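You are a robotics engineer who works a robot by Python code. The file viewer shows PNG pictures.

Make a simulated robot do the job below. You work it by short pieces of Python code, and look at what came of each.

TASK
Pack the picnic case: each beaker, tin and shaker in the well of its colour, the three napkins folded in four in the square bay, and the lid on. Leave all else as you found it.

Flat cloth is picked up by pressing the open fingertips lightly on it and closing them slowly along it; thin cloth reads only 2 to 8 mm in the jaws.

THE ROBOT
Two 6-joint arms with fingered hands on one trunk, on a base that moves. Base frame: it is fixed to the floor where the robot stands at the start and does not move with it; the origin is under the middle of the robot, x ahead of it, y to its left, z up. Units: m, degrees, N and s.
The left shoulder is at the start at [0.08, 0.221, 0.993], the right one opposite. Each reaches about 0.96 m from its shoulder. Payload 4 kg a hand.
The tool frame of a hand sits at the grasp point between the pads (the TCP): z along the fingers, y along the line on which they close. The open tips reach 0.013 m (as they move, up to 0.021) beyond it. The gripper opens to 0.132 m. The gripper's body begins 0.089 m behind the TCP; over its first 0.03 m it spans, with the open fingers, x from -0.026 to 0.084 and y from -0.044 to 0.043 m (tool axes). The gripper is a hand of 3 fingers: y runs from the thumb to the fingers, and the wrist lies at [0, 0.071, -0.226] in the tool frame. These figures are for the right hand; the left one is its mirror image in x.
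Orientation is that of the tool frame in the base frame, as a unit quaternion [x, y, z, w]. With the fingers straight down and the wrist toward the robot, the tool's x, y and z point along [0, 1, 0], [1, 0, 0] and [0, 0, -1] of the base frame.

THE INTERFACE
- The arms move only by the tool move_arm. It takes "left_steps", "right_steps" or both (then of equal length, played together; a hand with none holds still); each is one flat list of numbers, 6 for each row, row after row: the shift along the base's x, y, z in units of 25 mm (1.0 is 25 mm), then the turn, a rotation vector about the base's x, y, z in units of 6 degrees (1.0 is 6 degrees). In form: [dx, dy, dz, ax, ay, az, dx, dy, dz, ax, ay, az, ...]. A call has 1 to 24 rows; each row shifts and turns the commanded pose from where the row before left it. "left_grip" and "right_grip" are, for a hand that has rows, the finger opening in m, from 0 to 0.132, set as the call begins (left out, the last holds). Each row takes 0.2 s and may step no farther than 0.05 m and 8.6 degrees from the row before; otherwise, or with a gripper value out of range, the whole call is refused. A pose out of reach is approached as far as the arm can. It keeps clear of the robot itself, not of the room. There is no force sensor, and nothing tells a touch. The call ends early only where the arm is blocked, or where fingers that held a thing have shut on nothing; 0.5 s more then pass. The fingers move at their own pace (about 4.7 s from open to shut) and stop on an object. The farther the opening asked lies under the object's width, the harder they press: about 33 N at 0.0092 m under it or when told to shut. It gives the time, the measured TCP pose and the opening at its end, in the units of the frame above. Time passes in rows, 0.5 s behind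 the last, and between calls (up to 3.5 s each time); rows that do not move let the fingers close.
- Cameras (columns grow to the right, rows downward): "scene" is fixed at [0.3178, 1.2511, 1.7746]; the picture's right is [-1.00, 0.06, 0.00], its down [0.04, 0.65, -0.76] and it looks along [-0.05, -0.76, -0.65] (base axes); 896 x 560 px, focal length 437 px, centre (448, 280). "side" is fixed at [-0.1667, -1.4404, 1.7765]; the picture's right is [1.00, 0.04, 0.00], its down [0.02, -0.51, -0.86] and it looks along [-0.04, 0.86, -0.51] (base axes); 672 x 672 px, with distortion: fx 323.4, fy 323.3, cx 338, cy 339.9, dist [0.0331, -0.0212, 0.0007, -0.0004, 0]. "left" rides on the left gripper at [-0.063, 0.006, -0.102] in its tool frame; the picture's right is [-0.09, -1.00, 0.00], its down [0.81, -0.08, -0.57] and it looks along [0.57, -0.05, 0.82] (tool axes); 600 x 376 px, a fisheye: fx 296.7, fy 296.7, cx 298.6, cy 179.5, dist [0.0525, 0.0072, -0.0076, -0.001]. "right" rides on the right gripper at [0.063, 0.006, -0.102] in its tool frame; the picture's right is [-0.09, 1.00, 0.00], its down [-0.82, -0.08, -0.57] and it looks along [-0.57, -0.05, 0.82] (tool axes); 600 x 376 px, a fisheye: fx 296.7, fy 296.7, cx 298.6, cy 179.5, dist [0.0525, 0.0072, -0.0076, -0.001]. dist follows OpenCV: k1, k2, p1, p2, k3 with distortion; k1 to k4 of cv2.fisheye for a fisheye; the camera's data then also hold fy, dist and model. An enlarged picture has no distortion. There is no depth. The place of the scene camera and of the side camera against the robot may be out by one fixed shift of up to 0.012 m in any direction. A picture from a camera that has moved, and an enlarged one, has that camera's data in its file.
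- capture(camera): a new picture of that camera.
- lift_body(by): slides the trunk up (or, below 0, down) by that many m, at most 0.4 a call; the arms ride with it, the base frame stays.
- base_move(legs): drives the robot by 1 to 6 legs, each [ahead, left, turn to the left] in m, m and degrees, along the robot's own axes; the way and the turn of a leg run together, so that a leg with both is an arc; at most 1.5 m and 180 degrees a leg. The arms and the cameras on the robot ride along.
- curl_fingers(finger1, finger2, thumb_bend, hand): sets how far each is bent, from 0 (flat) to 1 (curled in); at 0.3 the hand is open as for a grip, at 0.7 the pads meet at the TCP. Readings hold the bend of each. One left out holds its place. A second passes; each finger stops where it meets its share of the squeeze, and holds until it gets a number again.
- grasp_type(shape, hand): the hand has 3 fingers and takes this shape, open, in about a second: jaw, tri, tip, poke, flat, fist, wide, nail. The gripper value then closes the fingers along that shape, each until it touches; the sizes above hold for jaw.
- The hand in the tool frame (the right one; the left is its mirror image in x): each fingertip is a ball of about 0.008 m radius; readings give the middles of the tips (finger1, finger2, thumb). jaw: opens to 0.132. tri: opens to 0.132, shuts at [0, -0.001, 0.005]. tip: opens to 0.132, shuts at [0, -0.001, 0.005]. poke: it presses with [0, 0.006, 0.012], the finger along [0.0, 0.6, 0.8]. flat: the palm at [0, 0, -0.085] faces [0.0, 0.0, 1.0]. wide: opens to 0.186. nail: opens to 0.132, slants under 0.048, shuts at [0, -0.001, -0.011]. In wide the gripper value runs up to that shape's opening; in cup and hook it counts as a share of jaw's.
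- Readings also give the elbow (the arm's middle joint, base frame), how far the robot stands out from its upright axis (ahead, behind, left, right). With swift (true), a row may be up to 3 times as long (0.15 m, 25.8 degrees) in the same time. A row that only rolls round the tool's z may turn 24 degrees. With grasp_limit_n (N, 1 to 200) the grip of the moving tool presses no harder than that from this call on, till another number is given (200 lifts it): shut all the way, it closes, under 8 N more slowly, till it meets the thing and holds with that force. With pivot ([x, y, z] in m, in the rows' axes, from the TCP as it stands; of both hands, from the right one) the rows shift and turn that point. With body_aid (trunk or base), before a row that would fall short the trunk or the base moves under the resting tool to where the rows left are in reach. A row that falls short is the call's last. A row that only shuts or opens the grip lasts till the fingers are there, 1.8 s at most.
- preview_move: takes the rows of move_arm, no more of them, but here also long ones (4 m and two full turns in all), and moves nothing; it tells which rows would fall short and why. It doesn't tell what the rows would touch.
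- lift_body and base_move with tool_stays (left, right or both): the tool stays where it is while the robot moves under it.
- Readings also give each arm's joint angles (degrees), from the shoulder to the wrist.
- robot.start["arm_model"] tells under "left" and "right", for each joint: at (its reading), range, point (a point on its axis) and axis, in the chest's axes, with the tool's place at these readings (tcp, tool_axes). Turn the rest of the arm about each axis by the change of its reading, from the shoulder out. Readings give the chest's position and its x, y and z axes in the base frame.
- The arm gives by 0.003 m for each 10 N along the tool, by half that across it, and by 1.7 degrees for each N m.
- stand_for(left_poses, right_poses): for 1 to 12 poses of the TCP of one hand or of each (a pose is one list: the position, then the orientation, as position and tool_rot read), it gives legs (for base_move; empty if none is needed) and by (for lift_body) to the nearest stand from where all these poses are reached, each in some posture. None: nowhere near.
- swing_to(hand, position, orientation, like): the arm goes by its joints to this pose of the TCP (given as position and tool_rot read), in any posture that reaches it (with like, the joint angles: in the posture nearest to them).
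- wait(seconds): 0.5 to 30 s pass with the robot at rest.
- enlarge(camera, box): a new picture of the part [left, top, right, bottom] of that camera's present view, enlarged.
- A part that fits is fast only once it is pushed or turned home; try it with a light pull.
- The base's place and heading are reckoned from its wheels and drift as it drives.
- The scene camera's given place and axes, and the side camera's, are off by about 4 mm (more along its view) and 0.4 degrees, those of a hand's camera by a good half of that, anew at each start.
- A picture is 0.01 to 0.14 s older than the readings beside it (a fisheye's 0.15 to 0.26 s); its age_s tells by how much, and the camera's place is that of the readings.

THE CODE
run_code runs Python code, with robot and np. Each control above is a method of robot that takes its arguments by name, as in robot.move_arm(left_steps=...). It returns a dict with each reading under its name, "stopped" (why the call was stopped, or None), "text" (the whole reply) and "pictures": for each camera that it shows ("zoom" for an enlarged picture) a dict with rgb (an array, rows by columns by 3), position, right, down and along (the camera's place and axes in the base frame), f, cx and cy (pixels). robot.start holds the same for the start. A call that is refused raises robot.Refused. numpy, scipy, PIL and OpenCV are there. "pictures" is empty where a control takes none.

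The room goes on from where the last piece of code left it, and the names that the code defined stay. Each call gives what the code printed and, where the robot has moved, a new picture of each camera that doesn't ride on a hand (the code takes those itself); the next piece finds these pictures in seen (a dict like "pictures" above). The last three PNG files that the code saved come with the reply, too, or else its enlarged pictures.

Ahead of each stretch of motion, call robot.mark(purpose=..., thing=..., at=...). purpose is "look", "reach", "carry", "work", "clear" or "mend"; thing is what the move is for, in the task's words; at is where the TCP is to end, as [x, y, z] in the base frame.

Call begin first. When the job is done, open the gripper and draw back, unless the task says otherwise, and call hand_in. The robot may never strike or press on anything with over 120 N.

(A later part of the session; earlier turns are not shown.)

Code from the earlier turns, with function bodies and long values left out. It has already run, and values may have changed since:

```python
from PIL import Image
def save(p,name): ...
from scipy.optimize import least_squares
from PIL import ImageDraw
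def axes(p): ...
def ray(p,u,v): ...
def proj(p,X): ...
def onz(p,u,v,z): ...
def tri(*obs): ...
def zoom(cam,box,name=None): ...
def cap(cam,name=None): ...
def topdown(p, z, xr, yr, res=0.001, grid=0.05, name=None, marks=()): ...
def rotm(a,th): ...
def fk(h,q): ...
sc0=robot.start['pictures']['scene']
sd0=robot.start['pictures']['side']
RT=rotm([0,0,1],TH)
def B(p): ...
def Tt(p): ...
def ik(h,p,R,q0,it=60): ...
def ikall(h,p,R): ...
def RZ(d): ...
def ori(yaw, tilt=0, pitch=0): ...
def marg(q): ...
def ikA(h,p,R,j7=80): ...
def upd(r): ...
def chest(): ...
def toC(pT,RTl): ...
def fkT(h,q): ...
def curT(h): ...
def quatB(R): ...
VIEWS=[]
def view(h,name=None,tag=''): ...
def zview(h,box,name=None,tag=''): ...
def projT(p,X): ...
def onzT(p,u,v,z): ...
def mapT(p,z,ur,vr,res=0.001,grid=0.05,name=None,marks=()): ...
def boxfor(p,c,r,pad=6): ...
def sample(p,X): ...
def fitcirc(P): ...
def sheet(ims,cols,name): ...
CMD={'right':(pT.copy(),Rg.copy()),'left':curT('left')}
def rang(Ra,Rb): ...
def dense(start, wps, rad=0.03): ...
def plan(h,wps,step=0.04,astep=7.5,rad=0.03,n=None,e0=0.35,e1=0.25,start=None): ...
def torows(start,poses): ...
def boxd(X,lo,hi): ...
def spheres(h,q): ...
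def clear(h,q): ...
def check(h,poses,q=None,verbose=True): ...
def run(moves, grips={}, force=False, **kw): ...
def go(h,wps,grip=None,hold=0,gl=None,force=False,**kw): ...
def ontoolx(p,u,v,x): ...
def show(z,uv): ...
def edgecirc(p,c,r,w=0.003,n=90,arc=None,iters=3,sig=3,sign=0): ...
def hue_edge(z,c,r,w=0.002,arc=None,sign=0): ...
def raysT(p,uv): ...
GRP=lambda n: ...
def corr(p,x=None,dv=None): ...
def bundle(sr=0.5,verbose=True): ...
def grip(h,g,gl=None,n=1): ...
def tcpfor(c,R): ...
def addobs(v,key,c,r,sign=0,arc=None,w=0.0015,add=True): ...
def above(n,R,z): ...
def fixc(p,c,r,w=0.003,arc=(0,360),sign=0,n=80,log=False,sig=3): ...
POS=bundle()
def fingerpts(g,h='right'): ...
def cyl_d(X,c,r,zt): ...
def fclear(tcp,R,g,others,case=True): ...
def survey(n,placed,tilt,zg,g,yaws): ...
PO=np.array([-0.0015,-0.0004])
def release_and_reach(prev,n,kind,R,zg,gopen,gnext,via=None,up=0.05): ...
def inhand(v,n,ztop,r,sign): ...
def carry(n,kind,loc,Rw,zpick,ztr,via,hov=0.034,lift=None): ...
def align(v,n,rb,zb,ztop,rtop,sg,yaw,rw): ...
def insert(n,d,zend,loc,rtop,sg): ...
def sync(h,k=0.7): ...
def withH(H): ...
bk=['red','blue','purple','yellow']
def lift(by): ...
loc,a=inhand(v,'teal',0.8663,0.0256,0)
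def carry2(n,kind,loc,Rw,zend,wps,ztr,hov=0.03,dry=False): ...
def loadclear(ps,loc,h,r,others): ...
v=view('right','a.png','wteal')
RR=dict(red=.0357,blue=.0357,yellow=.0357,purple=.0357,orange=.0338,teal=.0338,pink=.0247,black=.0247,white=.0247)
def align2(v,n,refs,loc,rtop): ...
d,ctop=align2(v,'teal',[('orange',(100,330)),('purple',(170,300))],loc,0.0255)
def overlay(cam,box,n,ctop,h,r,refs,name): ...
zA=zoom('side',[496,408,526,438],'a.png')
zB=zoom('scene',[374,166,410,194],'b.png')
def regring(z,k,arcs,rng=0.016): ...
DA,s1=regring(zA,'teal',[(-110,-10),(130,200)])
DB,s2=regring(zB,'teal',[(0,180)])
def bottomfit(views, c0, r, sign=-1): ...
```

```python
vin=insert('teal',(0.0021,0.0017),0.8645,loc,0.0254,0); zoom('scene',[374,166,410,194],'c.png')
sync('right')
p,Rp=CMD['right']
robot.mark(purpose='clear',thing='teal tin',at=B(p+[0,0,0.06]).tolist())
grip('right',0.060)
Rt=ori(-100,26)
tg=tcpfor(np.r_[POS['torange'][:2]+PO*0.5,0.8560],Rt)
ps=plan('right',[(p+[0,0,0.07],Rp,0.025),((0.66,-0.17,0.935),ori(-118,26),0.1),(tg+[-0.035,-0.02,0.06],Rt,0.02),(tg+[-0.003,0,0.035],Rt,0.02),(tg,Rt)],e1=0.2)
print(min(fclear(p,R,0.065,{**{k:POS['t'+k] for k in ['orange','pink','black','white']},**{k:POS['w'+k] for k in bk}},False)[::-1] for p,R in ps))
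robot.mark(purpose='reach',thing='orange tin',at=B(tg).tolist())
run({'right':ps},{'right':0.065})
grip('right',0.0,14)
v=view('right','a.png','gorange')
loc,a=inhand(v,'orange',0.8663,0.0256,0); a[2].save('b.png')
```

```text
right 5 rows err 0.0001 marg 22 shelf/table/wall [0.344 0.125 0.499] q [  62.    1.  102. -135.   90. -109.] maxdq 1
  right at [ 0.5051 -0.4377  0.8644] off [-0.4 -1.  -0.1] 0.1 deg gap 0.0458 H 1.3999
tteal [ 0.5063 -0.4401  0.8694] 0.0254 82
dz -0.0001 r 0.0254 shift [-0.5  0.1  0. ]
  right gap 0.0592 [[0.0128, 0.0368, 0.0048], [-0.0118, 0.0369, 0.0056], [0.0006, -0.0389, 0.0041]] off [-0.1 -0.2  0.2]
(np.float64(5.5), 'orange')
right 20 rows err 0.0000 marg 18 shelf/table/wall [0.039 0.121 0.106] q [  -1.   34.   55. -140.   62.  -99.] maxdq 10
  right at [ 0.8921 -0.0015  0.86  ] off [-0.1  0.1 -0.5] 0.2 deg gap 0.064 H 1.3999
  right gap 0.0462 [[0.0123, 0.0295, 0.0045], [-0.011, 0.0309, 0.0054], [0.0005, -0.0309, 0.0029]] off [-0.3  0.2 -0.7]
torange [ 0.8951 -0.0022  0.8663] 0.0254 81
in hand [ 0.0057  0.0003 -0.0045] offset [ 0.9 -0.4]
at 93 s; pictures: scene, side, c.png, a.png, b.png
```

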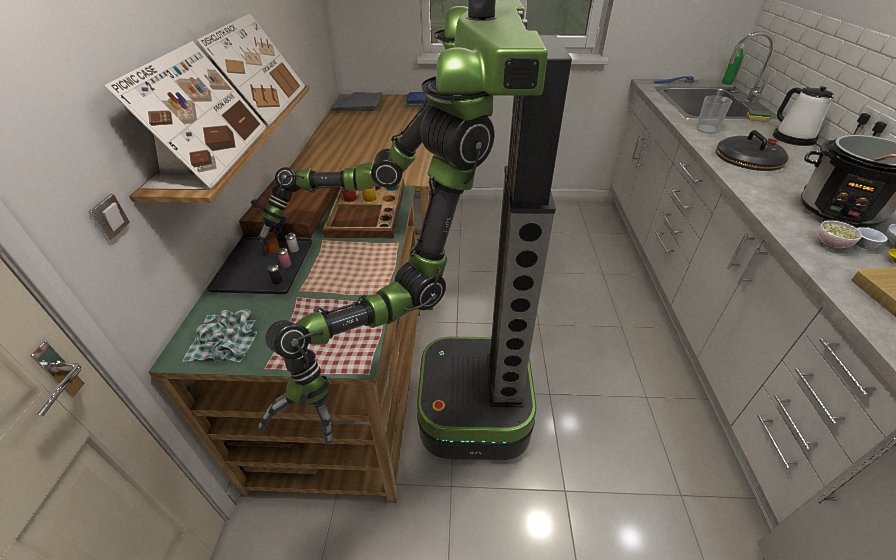

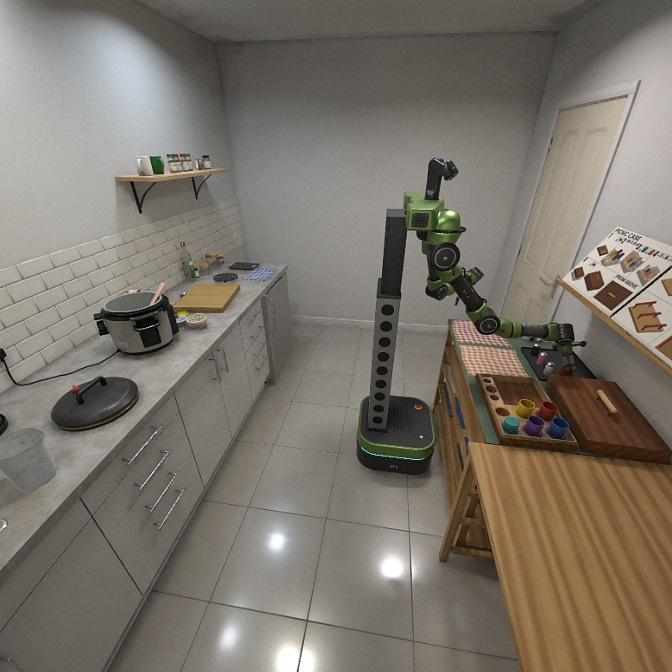

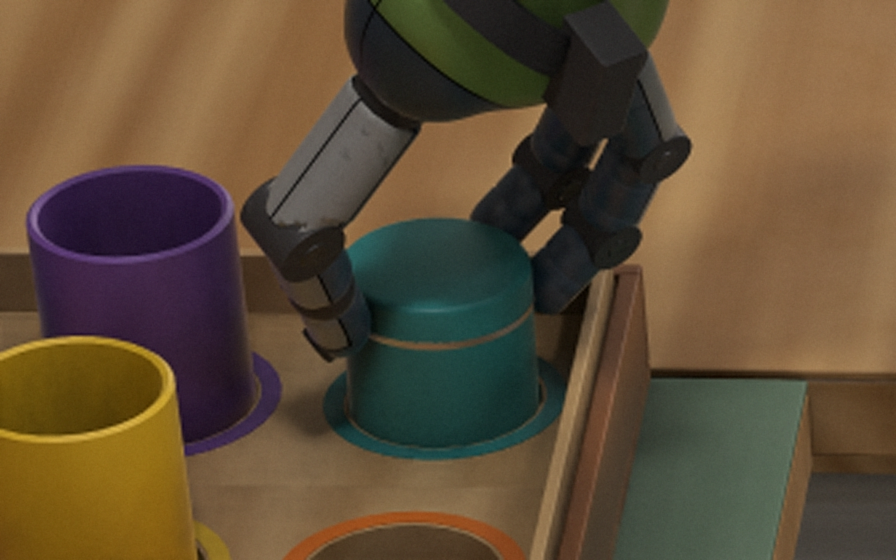

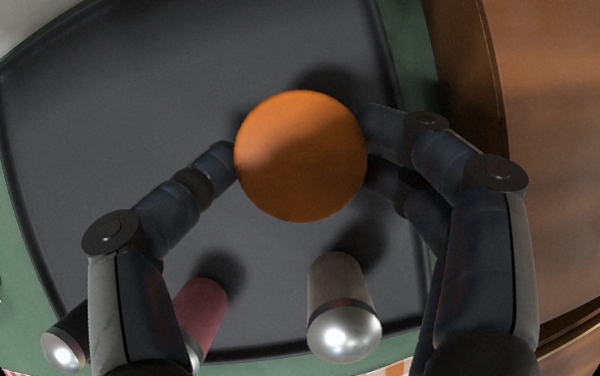

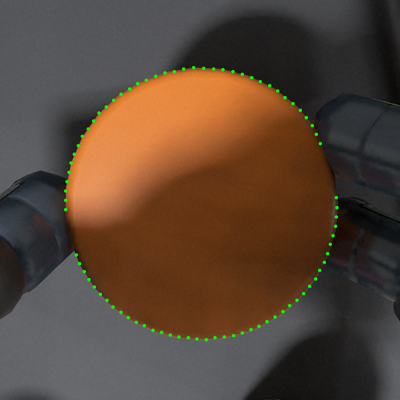

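```python
vg=v
aw=addobs(vg,'twhite',POS['twhite'],0.0169,0,add=False,w=0.002); print(POS['twhite'],vg['position']@RT)
vt=[x for x in VIEWS if x['tag']=='gteal'][0]; print(onzT(corr(vt),341,331,0.8684),POS['tblack'])
vb=[x for x in VIEWS if x['tag']=='gblue'][0]; print(onzT(corr(vb),321,352,0.8684),POS['tpink'])
sync('right')
p,R=CMD['right']; Rw=ori(-137,26)
loc2=loc-Rw.T@np.array([0.002,0.001,0])
wps=[(p+[-0.010,0,0.076],R,0.02),((0.79,-0.06,0.955),ori(-106,26),0.04),((0.56,-0.24,0.955),ori(-132,26),0.06)]
ps=carry2('orange','tin',loc2,Rw,0.8640,wps,0.94,dry=True)
oth={**{k:POS['t'+k] for k in ['pink','black','white']},**{k:POS['w'+k] for k in bk+['teal']}}
print(loadclear(ps,loc,0.063,0.026,oth))
tw=carry2('orange','tin',loc2,Rw,0.8640,wps,0.94)
v=view('right','a.png','worange')
d,ctop=align2(v,'orange',[('pink',(120,330)),('yellow',(170,290))],loc,0.0255)
def fixedcheck(n,r,zb,arcA,arcB,name='c.png'):
    c=POS['w'+n]; ims=[]; V=[]
    for cam,p0,D0,ra,arc in [('side',sd0,DA,arcA,(-160,-60)),('scene',sc0,DB,arcB,(40,150))]:
        u,v_=projT(p0,c+D0+[0,0,0.02])[0]; z=zoom(cam,[u-15,v_-13,u+15,v_+13])
        D,s=regring(z,n,ra); print(cam,(D*1000).round(1),round(s)); V.append((z,D,arc))
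    cb=bottomfit(V,np.r_[c[:2],zb],r); print('bottom',cb,'well-bottom',((c-cb)[:2]*1000).round(1))
    a=np.linspace(0,2*np.pi,50); C=np.stack([np.cos(a),np.sin(a),0*a],1)
    for z,D,arc in V:
        I=Image.fromarray(z['rgb']); dr=ImageDraw.Draw(I)
        for cc,rr,col in [(cb,r,(255,255,0)),(c,RR[n],(255,0,255))]:
            for u_,v_ in projT(z,cc+D+rr*C): dr.ellipse([u_-1,v_-1,u_+1,v_+1],fill=col)
        w,h=I.size; ims.append(I.crop((w//2-280,h//2-280,w//2+280,h//2+280)))
    sheet(ims,2,name); return (c-cb)[:2]
db=fixedcheck('orange',0.0254,0.838,[(-130,-10)],[(0,180)])
```

```text
twhite [ 0.8133 -0.0014  0.8684] 0.0169 90
[ 0.8139 -0.0004  0.8684] [ 0.9033 -0.0081  0.9794]
[0.8178 0.178  0.8684] [0.8161 0.1794 0.8684]
[0.8178 0.0886 0.8684] [0.815  0.0895 0.8684]
right 18 rows err 0.0000 marg 17 shelf/table/wall [0.03  0.139 0.108] q [  54.  -10.  119. -137.   88. -100.] maxdq 10
(0.0113, 'white')
right 18 rows err 0.0000 marg 17 shelf/table/wall [0.03  0.139 0.108] q [  54.  -10.  119. -137.   88. -100.] maxdq 10
  right at [ 0.5047 -0.3416  0.8946] off [ 0.3 -0.1  0.6] 0.2 deg gap 0.0447 H 1.3999
pink [ 1.9 -2.1] 71
yellow [ 0.4 -0.5] 80
torange [ 0.506  -0.3442  0.9011] 0.0253 82
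correction [-0.6 -2.1]
side [ 4.1 15.4  0. ] 32
scene [-9.3 -0.9  0. ] 39
  single [0.3 0.1 0. ] 30
  single [3.8 2.2 0. ] 46
bottom [ 0.5068 -0.3444  0.8372] well-bottom [-2.5 -0.6]
at 97 s; pictures: scene, side, a.png, b.png, c.png
```

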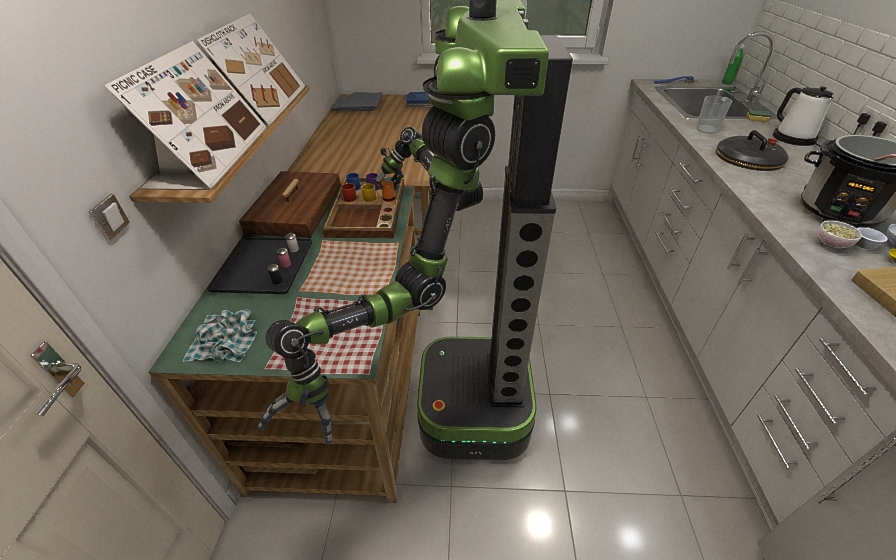

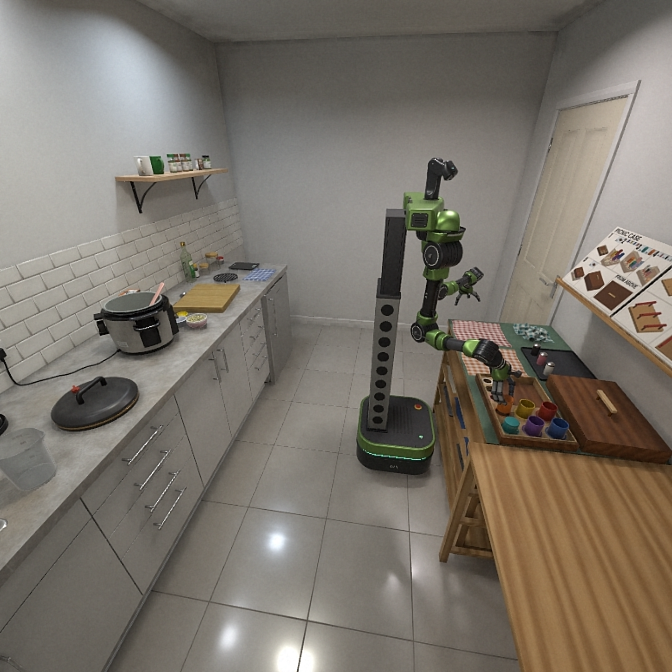

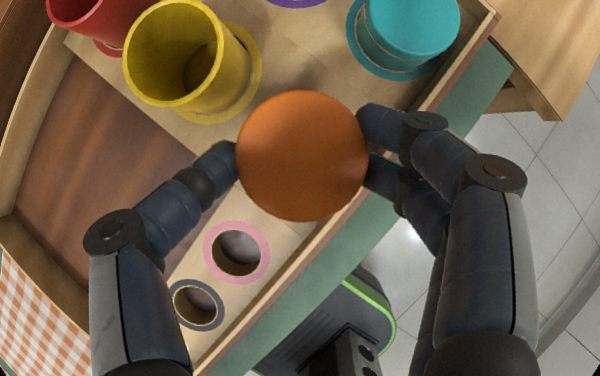

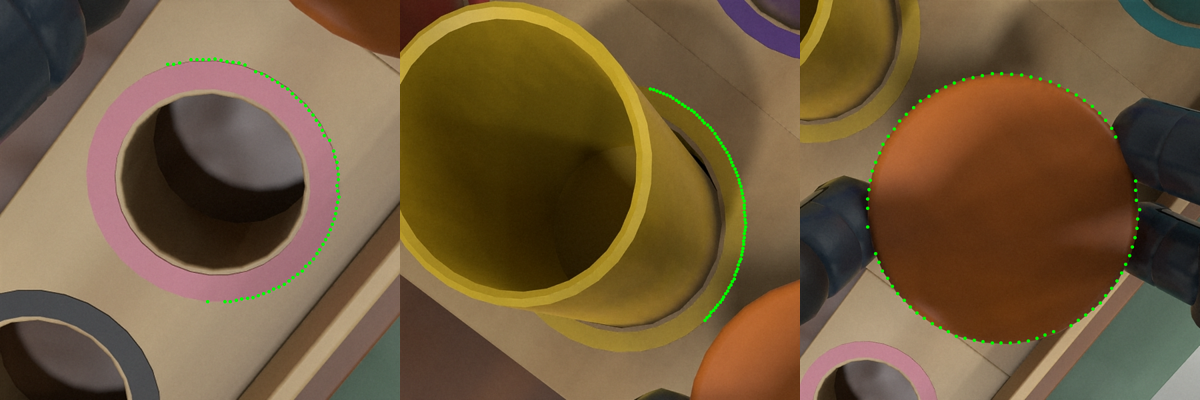

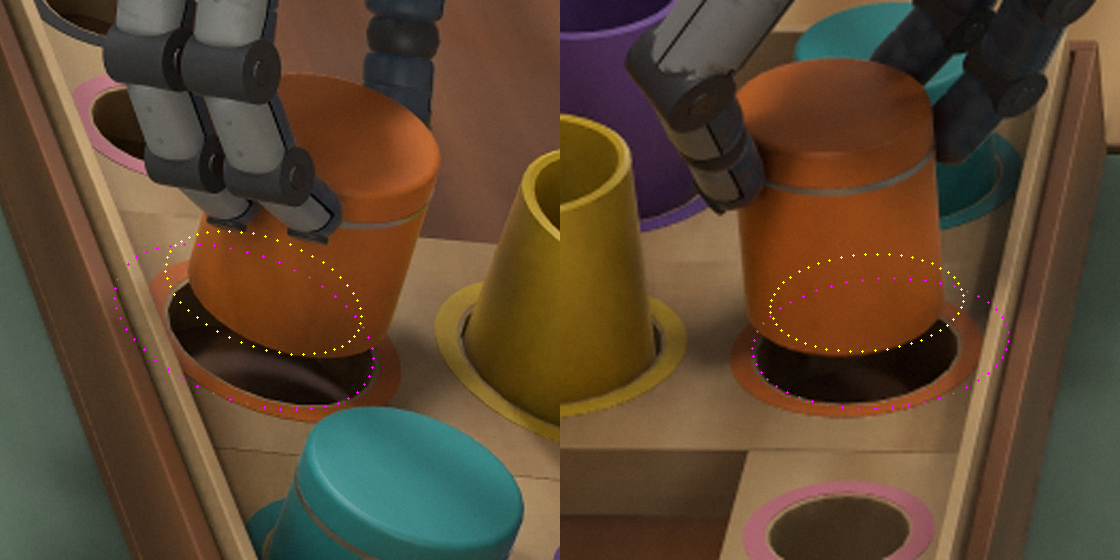

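```python
def regring(z,k,arcs,D0,rng=0.0025):
    c=POS['w'+k].copy()
    a=np.radians(np.concatenate([np.linspace(*x,30) for x in arcs])); C=np.stack([np.cos(a),np.sin(a),0*a],1)
    def score(d):
        X=c+[d[0],d[1],0]
        A=sample(z,X+(RR[k]-0.0006)*C); Bq=sample(z,X+(RR[k]+0.0006)*C)
        return np.nanmean(np.minimum(np.linalg.norm(A-Bq,axis=1),70))
    s,du,dv=max((score((D0[0]+du,D0[1]+dv)),D0[0]+du,D0[1]+dv) for du in np.arange(-rng,rng,0.0002) for dv in np.arange(-rng,rng,0.0002))
    return np.array([du,dv,0]),s
def fixedcheck(n,r,zb,arcA,arcB,name='c.png',signs=(-1,-1)):
    c=POS['w'+n]; ims=[]; V=[]
    for cam,p0,D0,ra,arc in [('side',sd0,DA,arcA,(-160,-60)),('scene',sc0,DB,arcB,(40,150))]:
        u,v_=projT(p0,c+D0+[0,0,0.02])[0]; z=zoom(cam,[u-15,v_-13,u+15,v_+13])
        D,s=regring(z,n,ra,D0); print(cam,(D*1000).round(1),round(s)); V.append((z,D,arc))
    cb=bottomfit(V,np.r_[c[:2],zb],r); print('bottom',cb,'well-bottom',((c-cb)[:2]*1000).round(1))
    a=np.linspace(0,2*np.pi,50); C=np.stack([np.cos(a),np.sin(a),0*a],1)
    for z,D,arc in V:
        I=Image.fromarray(z['rgb']); dr=ImageDraw.Draw(I)
        for cc,rr,col in [(cb,r,(255,255,0)),(c,RR[n],(255,0,255))]:
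            for u_,v_ in projT(z,cc+D+rr*C): dr.ellipse([u_-1,v_-1,u_+1,v_+1],fill=col)
        w,h=I.size; ims.append(I.crop((w//2-280,h//2-280,w//2+280,h//2+280)))
    sheet(ims,2,name); return (c-cb)[:2]
db=fixedcheck('orange',0.0254,0.838,[(-130,-10)],[(0,180)])
```

```text
side [10.  11.3  0. ] 31
scene [-3.3  3.5  0. ] 34
  single [2.  3.4 0. ] 80
  single [ 1.2 -0.3  0. ] 80
bottom [ 0.5052 -0.3431  0.8393] well-bottom [-1.  -1.9]
at 97 s; pictures: c.png
```

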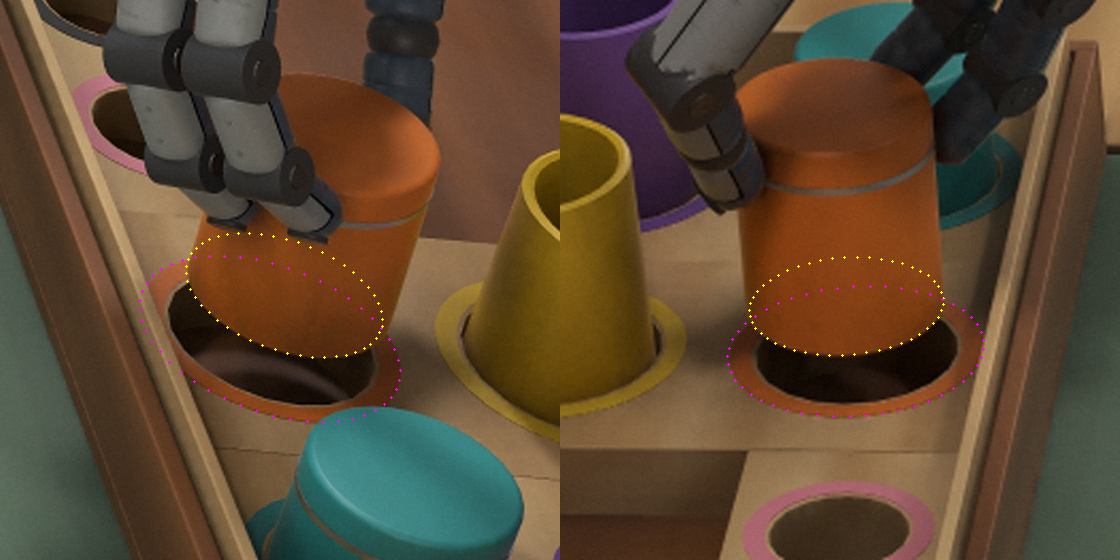

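```python
vin=insert('orange',(-0.0006,-0.0016),0.8635,loc,0.0254,0); zoom('scene',[372,176,408,204],'c.png')
def next_shaker(prev,gopen,n,c,others,via):
    sync('right')
    p,Rp=CMD['right']
    robot.mark(purpose='clear',thing=prev,at=B(p+[0,0,0.05]).tolist())
    grip('right',gopen)
    Rt=ori(-100,10); tg=tcpfor(np.r_[c,0.857],Rt)
    ps=plan('right',[(p+[0,0,0.055],Rp,0.025)]+via+[(tg+[-0.004,0,0.052],Rt,0.03),(tg,Rt)],e1=0.2)
    cl=min(fclear(p,R,0.05,others,False)[::-1] for p,R in ps[2:]); print(cl)
    assert cl[0]>2
    robot.mark(purpose='reach',thing=n+' shaker',at=B(tg).tolist())
    run({'right':ps},{'right':0.05})
    grip('right',0.0,10)
    v=view('right','a.png','g'+n)
    loc,a=inhand(v,n,0.8675,0.0169,0); a[2].save('b.png'); return loc
loc=next_shaker('orange tin',0.060,'white',(0.8135,-0.001),{**{k:POS['t'+k] for k in ['pink','black','white']},**{k:POS['w'+k] for k in bk}},[((0.60,-0.18,0.925),ori(-125,16),0.08)])
```

```text
right 5 rows err 0.0001 marg 27 shelf/table/wall [0.346 0.124 0.501] q [  54.  -11.  114. -137.   85. -103.] maxdq 1
  right at [ 0.5037 -0.3431  0.8645] off [-0. -0.  1.] 0.2 deg gap 0.0449 H 1.3999
torange [ 0.5052 -0.3457  0.871 ] 0.0253 82
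dz 0.0010 r 0.0253 shift [-0.4 -0.1  0. ]
  right gap 0.0594 [[0.012, 0.0383, 0.0045], [-0.0119, 0.0388, 0.0052], [0.0, -0.0385, 0.0047]] off [-0.  -0.   0.6]
(np.float64(6.8), 'white')
right 17 rows err 0.0000 marg 19 shelf/table/wall [0.045 0.132 0.152] q [  -0.   29.   66. -142.   80.  -85.] maxdq 9
  right at [ 0.8125 -0.0003  0.8615] off [-0.2  0.6 -0.4] 0.2 deg gap 0.0495 H 1.3999
  right gap 0.026 [[0.0113, 0.0209, 0.0052], [-0.0121, 0.0224, 0.0054], [-0.0005, -0.0204, 0.0049]] off [-0.2  0.4 -0.3]
twhite [ 0.8132 -0.0022  0.8675] 0.0169 86
in hand [ 0.0021  0.0015 -0.0056] offset [-0.  -1.6]
at 106 s; pictures: scene, side, c.png, a.png, b.png
```

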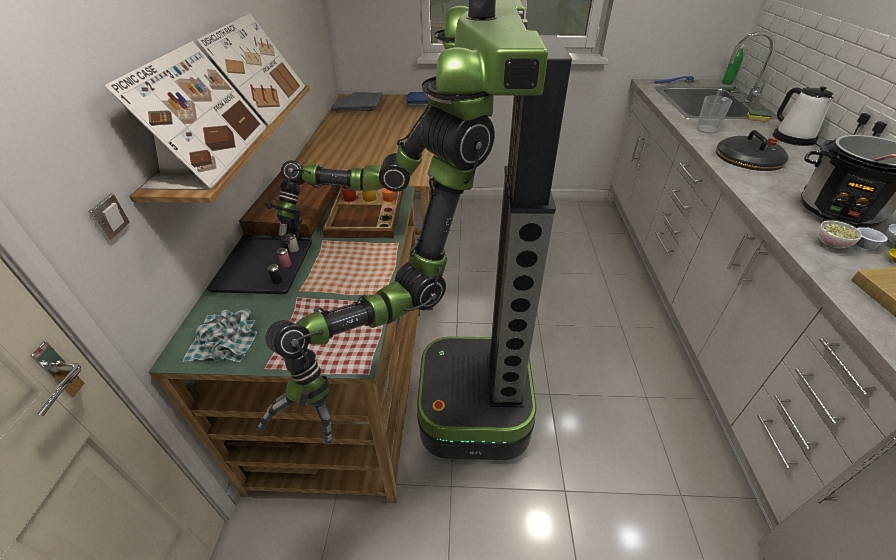

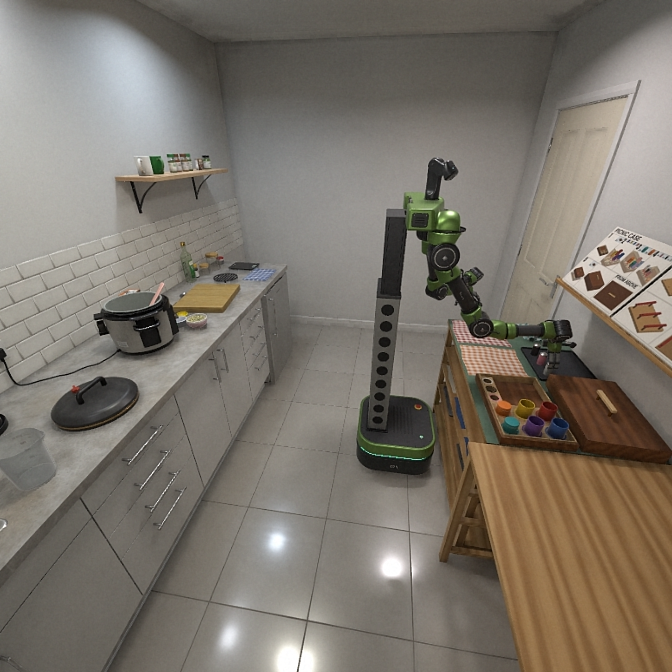

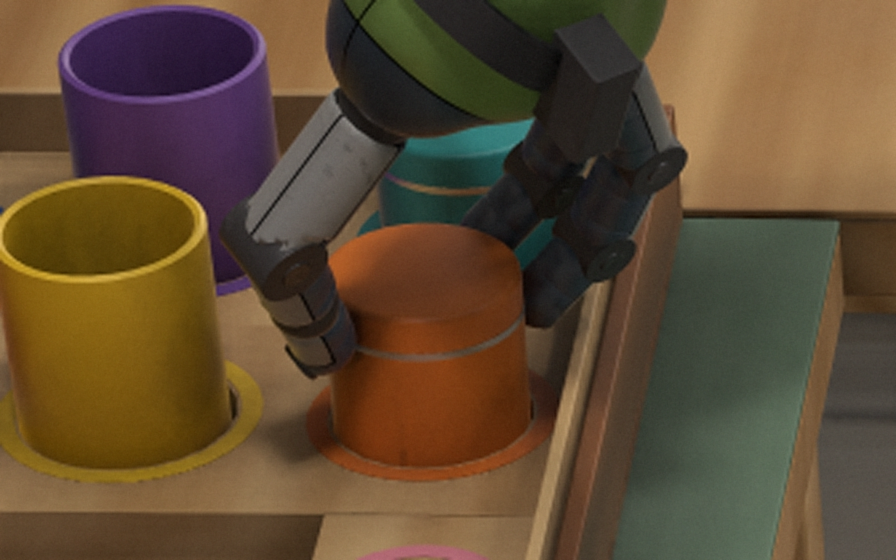

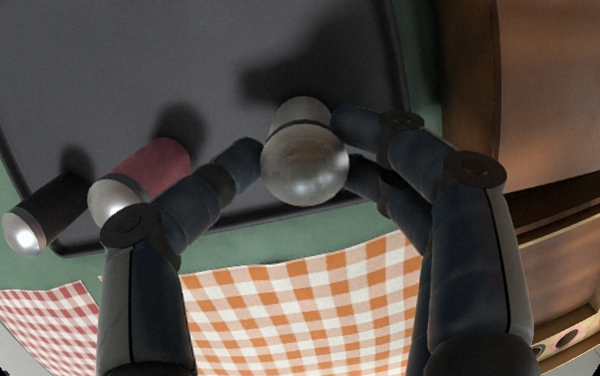

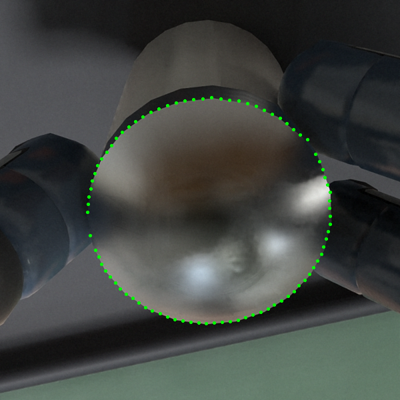

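```python
def shaker_carry(n,loc,yaw,via,pre=(0.001,0.0),others={}):
    sync('right'); p,R=CMD['right']; Rw=ori(yaw,10)
    loc2=loc-Rw.T@np.array([pre[0],pre[1],0])
    wps=[(p+[-0.003,0,0.058],R,0.025)]+via
    ps=carry2(n,'shaker',loc2,Rw,0.8638,wps,0.925,dry=True)
    if others:
        lc=loadclear(ps,loc,0.066,0.017,others); print(lc); assert lc[0]>0.004
    carry2(n,'shaker',loc2,Rw,0.8638,wps,0.925)
    return view('right','a.png','w'+n)
def shaker_align(v,n,loc,yaw,ringarc=80):
    c=POS['w'+n]; z=zview('right',boxfor(corr(v),c+[0,0,0.02],0.034),tag=v['tag']); zc_=corr(z); a0=yaw+90
    c1,uv1,k1=fixc(zc_,c-[0,0,0.002],0.0247,0.003,(a0-ringarc,a0+ringarc))
    pm,Rm=v['tool']; top=pm+Rm@loc
    c3,r3,uv3,k3=edgecirc(zc_,top,0.0169,0.002)
    c2,uv2,k2=fixc(zc_,np.r_[c3[:2],c1[2]+0.011],0.0169,0.002,(a0-50,a0+50))
    print('ring',c1,k1,'bottom',c2,k2,'top',c3,round(r3,4),k3)
    print('ring-bottom',((c1-c2)[:2]*1000).round(1),'ring-top',((c1-c3)[:2]*1000).round(1))
    I=Image.fromarray(z['rgb']); d=ImageDraw.Draw(I)
    for a in np.r_[uv1,uv2,uv3][::3]: d.ellipse([a[0]-1,a[1]-1,a[0]+1,a[1]+1],fill=(0,255,0))
    I.save('b.png')
v=shaker_carry('white',loc,-135,[((0.62,-0.07,0.93),ori(-118,10),0.08)])
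shaker_align(v,'white',loc,-135)
db=fixedcheck('white',0.0169,0.838,[(-150,10)],[(-30,30),(150,210)])
```

```text
right 13 rows err 0.0000 marg 12 shelf/table/wall [0.041 0.15  0.153] q [  21.  -22.  131. -148.   84.  -66.] maxdq 11
right 13 rows err 0.0000 marg 12 shelf/table/wall [0.041 0.15  0.153] q [  21.  -22.  131. -148.   84.  -66.] maxdq 11
  right at [ 0.4965 -0.1309  0.8946] off [-0.3 -0.1  0.8] 0.3 deg gap 0.0262 H 1.3999
ring [ 0.495  -0.1299  0.8228] 48 bottom [ 0.496  -0.1321  0.8338] 75 top [ 0.4954 -0.1326  0.9005] 0.0169 57
ring-bottom [-1.   2.2] ring-top [-0.4  2.7]
side [ 9.6 10.9  0. ] 54
scene [-4.5  1.9  0. ] 34
  single [0.1 3.6 0. ] 75
  single [-0.1  2.1  0. ] 80
bottom [ 0.4953 -0.1297  0.8385] well-bottom [ 0.2 -2.9]
at 109 s; pictures: scene, side, a.png, b.png, c.png
```

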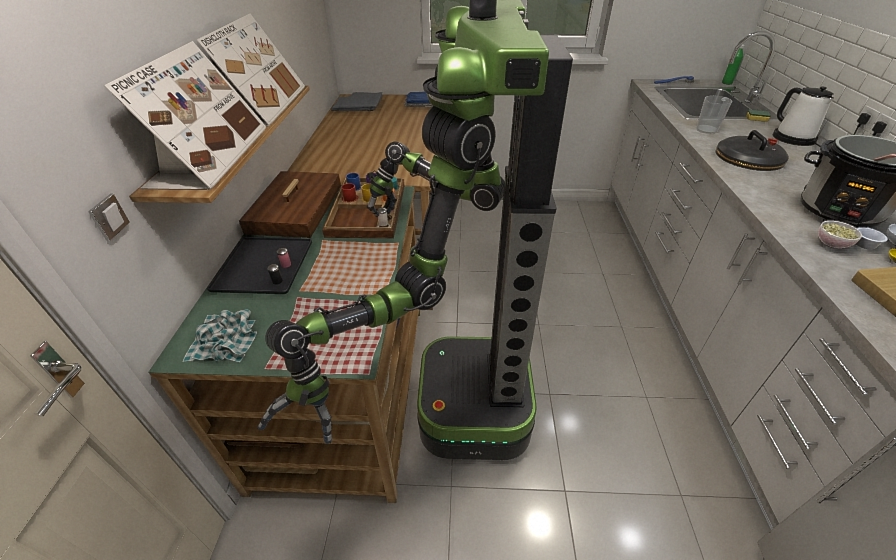

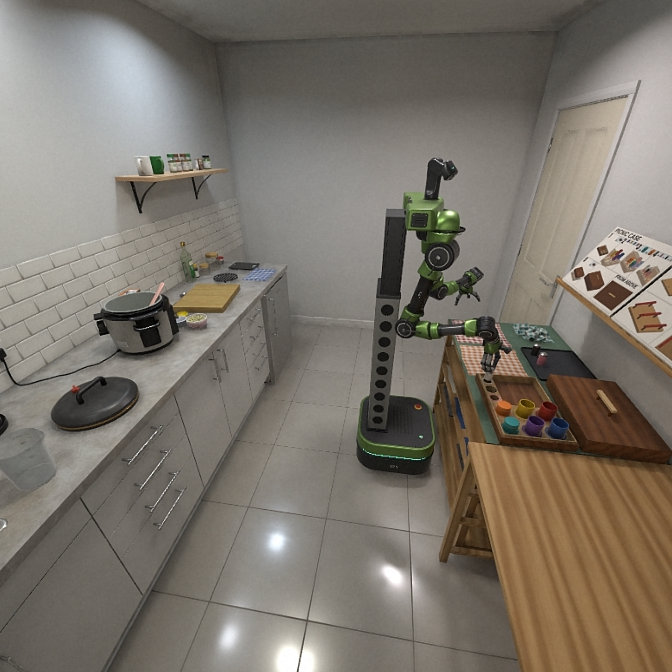

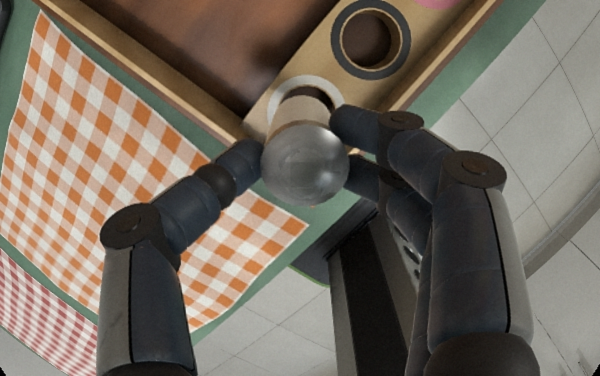

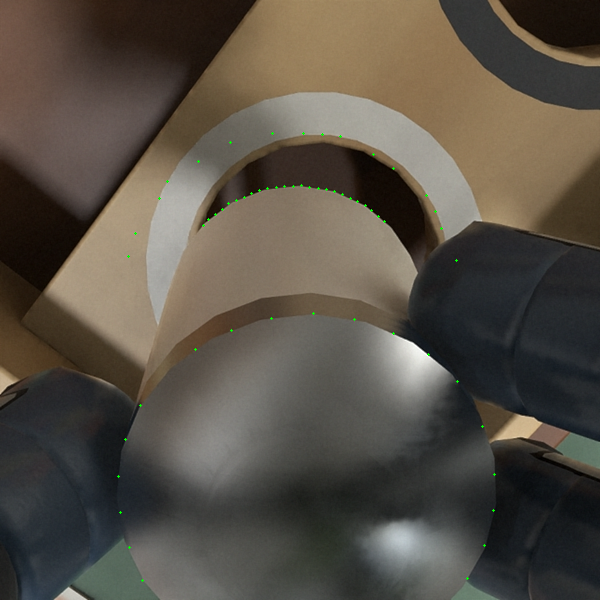

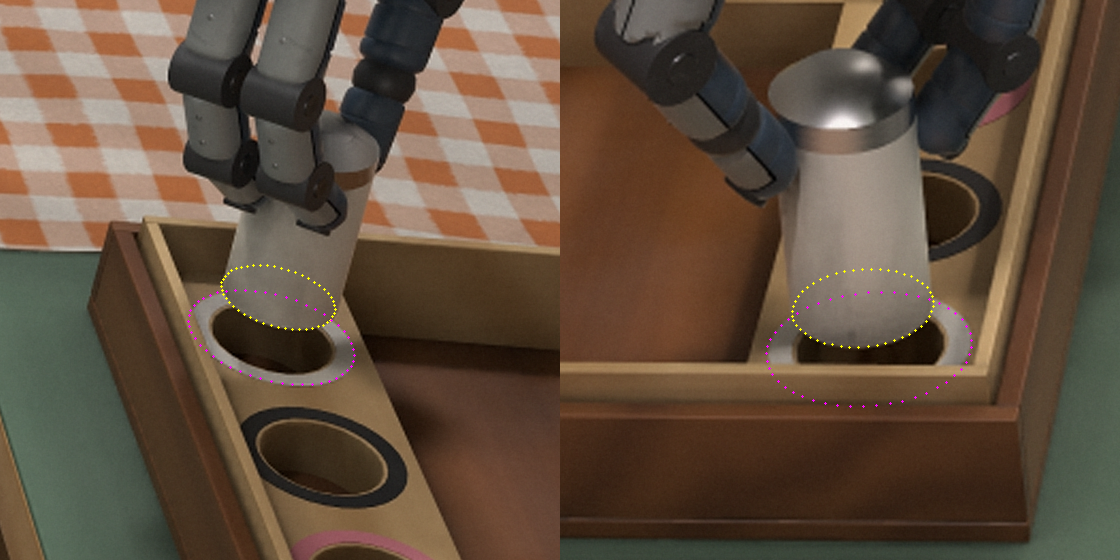

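```python
def shaker_align(v,n,loc,yaw,ringarc=(-70,80)):
    c=POS['w'+n]; z=zview('right',boxfor(corr(v),c+[0,0,0.02],0.036),tag=v['tag']); zc_=corr(z); a0=yaw+90
    best=None
    for du in (-0.002,0.0,0.002,0.004):
        for dv in (-0.005,-0.0025,0,0.002):
            try: r_=fixc(zc_,c+[du,dv,0],0.0247,0.0018,(a0+ringarc[0],a0+ringarc[1]))
            except Exception: continue
            if best is None or r_[2]>best[2]: best=r_
    c1,uv1,k1=best
    pm,Rm=v['tool']; top=pm+Rm@loc
    c3,r3,uv3,k3=edgecirc(zc_,top,0.0169,0.002)
    c2,uv2,k2=fixc(zc_,np.r_[c3[:2],c1[2]+0.013],0.0169,0.002,(a0-50,a0+50))
    print('ring',c1,k1,'bottom',c2,k2,'top',c3,round(r3,4),k3)
    print('ring-bottom',((c1-c2)[:2]*1000).round(1),'ring-top',((c1-c3)[:2]*1000).round(1))
    I=Image.fromarray(z['rgb']); d=ImageDraw.Draw(I)
    for a in np.r_[uv1,uv2,uv3][::3]: d.ellipse([a[0]-1,a[1]-1,a[0]+1,a[1]+1],fill=(0,255,0))
    I.save('b.png')
shaker_align(v,'white',loc,-135)
a=addobs(v,'wblack',POS['wblack']+[0.002,-0.003,0],0.0247,0,add=False,w=0.002); print(POS['wblack'],POS['wwhite'])
```

```text
ring [ 0.4955 -0.1364  0.8248] 80 bottom [ 0.4963 -0.1325  0.8378] 74 top [ 0.4953 -0.1326  0.9005] 0.0169 59
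ring-bottom [-0.8 -3.9] ring-top [ 0.2 -3.8]
wblack [ 0.4964 -0.1964  0.8248] 0.0244 90
[ 0.496  -0.1934  0.8248] [ 0.4955 -0.1326  0.8248]
at 109 s; pictures: b.png
```

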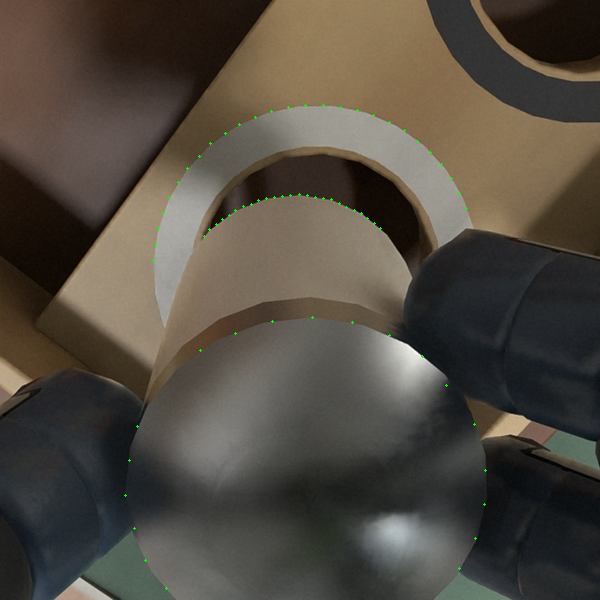

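```python
vin=insert('white',(-0.0004,-0.0035),0.8638,loc,0.0169,0); zoom('scene',[366,204,402,232],'c.png')
loc=next_shaker('white shaker',0.044,'black',(0.8165,0.179),{k:POS['t'+k] for k in ['pink','black']},[((0.64,0.04,0.925),ori(-113,10),0.08)])
```

```text
right 5 rows err 0.0001 marg 16 shelf/table/wall [0.334 0.134 0.484] q [  22.  -23.  127. -147.   80.  -69.] maxdq 1
  right at [ 0.4964 -0.1343  0.8641] off [-0.1  0.   0.3] 0.3 deg gap 0.0262 H 1.3999
twhite [ 0.4954 -0.1358  0.87  ] 0.0169 84
dz 0.0003 r 0.0169 shift [-0.7  0.3  0. ]
  right gap 0.0425 [[0.0122, 0.03, 0.0057], [-0.0122, 0.0289, 0.0064], [0.0004, -0.031, 0.0037]] off [-0.   0.2  0.1]
(np.float64(7.2), 'black')
right 16 rows err 0.0000 marg 12 shelf/table/wall [0.043 0.132 0.149] q [ -18.   36.   55. -146.   65.  -73.] maxdq 11
  right at [0.8165 0.1787 0.8613] off [ 0.8 -0.4 -0.6] 0.1 deg gap 0.0491 H 1.3999
  right gap 0.0253 [[0.0116, 0.0165, 0.0051], [-0.0122, 0.0212, 0.0056], [0.0003, -0.0231, 0.0037]] off [ 0.8 -0.3 -0.6]
tblack [0.8153 0.1795 0.8675] 0.0169 88
in hand [-0.0002 -0.0005 -0.0063] offset [-2.1  0.9]
at 117 s; pictures: scene, side, c.png, a.png, b.png
```

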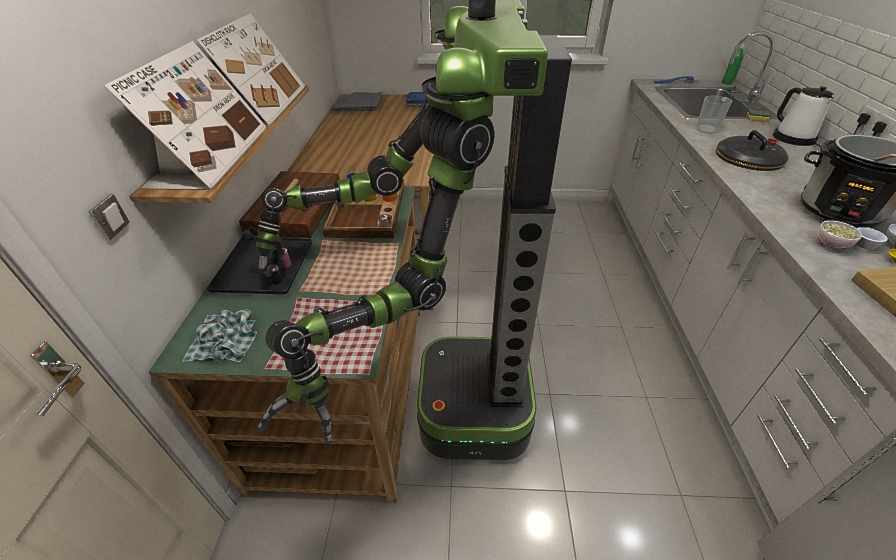

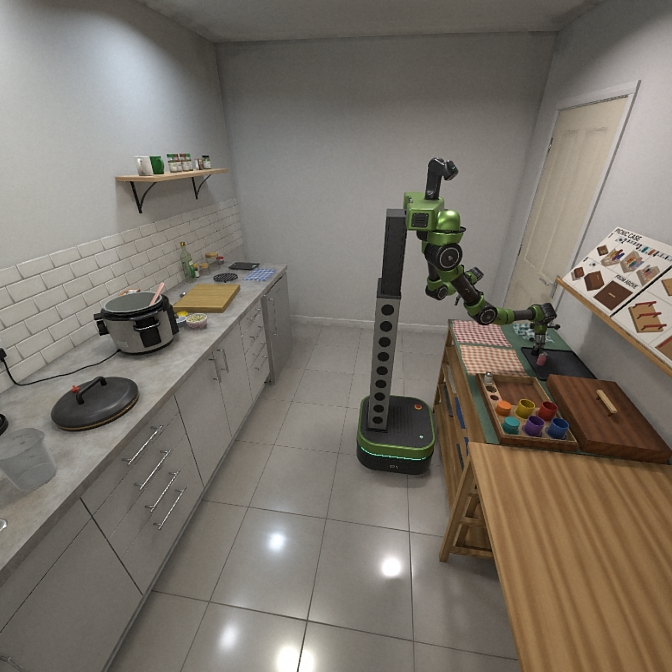

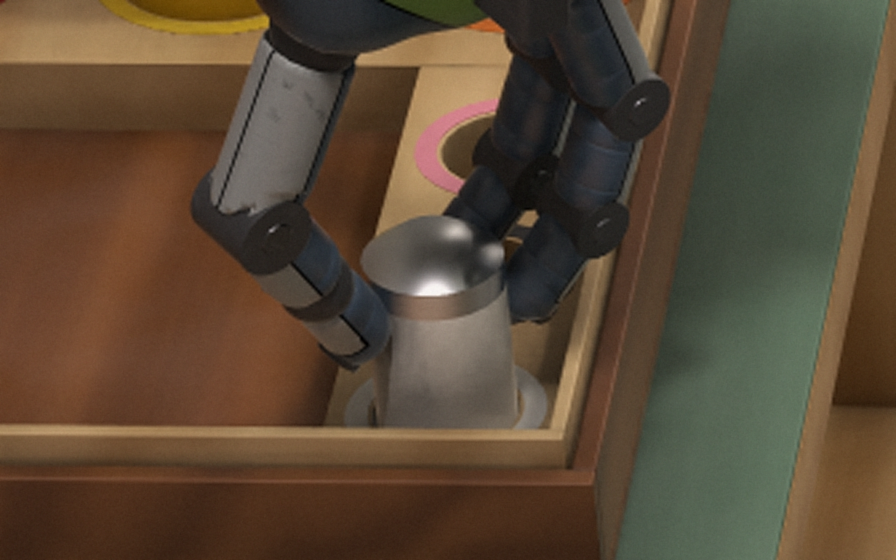

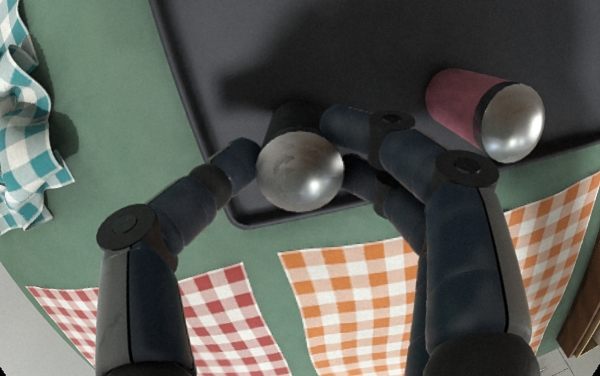

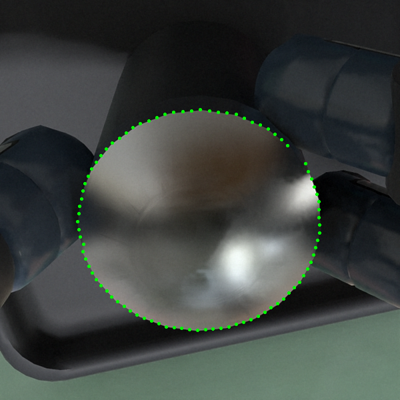

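```python
ap=addobs(v:=[x for x in VIEWS if x['tag']=='gblack'][0],'tpink',[0.8155,0.089,0.8675],0.0169,0,add=False,w=0.002); pinkc=ap[0][:2]
print(survey('black',['white'],10,0.859,0.042,[-125,-135,-145]))
v=shaker_carry('black',loc,-140,[((0.72,0.13,0.93),ori(-105,10),0.05),((0.565,-0.15,0.935),ori(-132,10),0.05)],pre=(0.0008,-0.003),others={'pink':POS['tpink'],'white':POS['wwhite']})
shaker_align(v,'black',loc,-140)
db=fixedcheck('black',0.0169,0.838,[(-150,10)],[(-30,30),(150,210)])
```

```text
tpink [0.814  0.0881 0.8675] 0.017 90
black ['white'] 10 [(-125, 'white', 4.6, 10), (-135, 'rim', 4.9, 13), (-145, 'rim', 4.9, 12)]
None
right 17 rows err 0.0000 marg 12 shelf/table/wall [0.038 0.15  0.149] q [  34.  -17.  128. -144.   89.  -71.] maxdq 12
(0.0189, 'white')
right 17 rows err 0.0000 marg 12 shelf/table/wall [0.038 0.15  0.149] q [  34.  -17.  128. -144.   89.  -71.] maxdq 12
  right at [ 0.4969 -0.1981  0.8945] off [-0.4 -0.4  0.7] 0.3 deg gap 0.0253 H 1.3999
ring [ 0.4961 -0.1972  0.8248] 79 bottom [ 0.4972 -0.1971  0.8378] 71 top [ 0.4959 -0.1962  0.9007] 0.0169 62
ring-bottom [-1.1 -0.1] ring-top [ 0.1 -0.9]
side [ 9.8 10.7  0. ] 70
scene [-4.1  1.9  0. ] 41
  single [-1.5 -1.2  0. ] 40
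  single [2.2 1.5 0. ] 19
bottom [ 0.4957 -0.1943  0.8375] well-bottom [0.4 0.8]
at 121 s; pictures: scene, side, a.png, b.png, c.png
```

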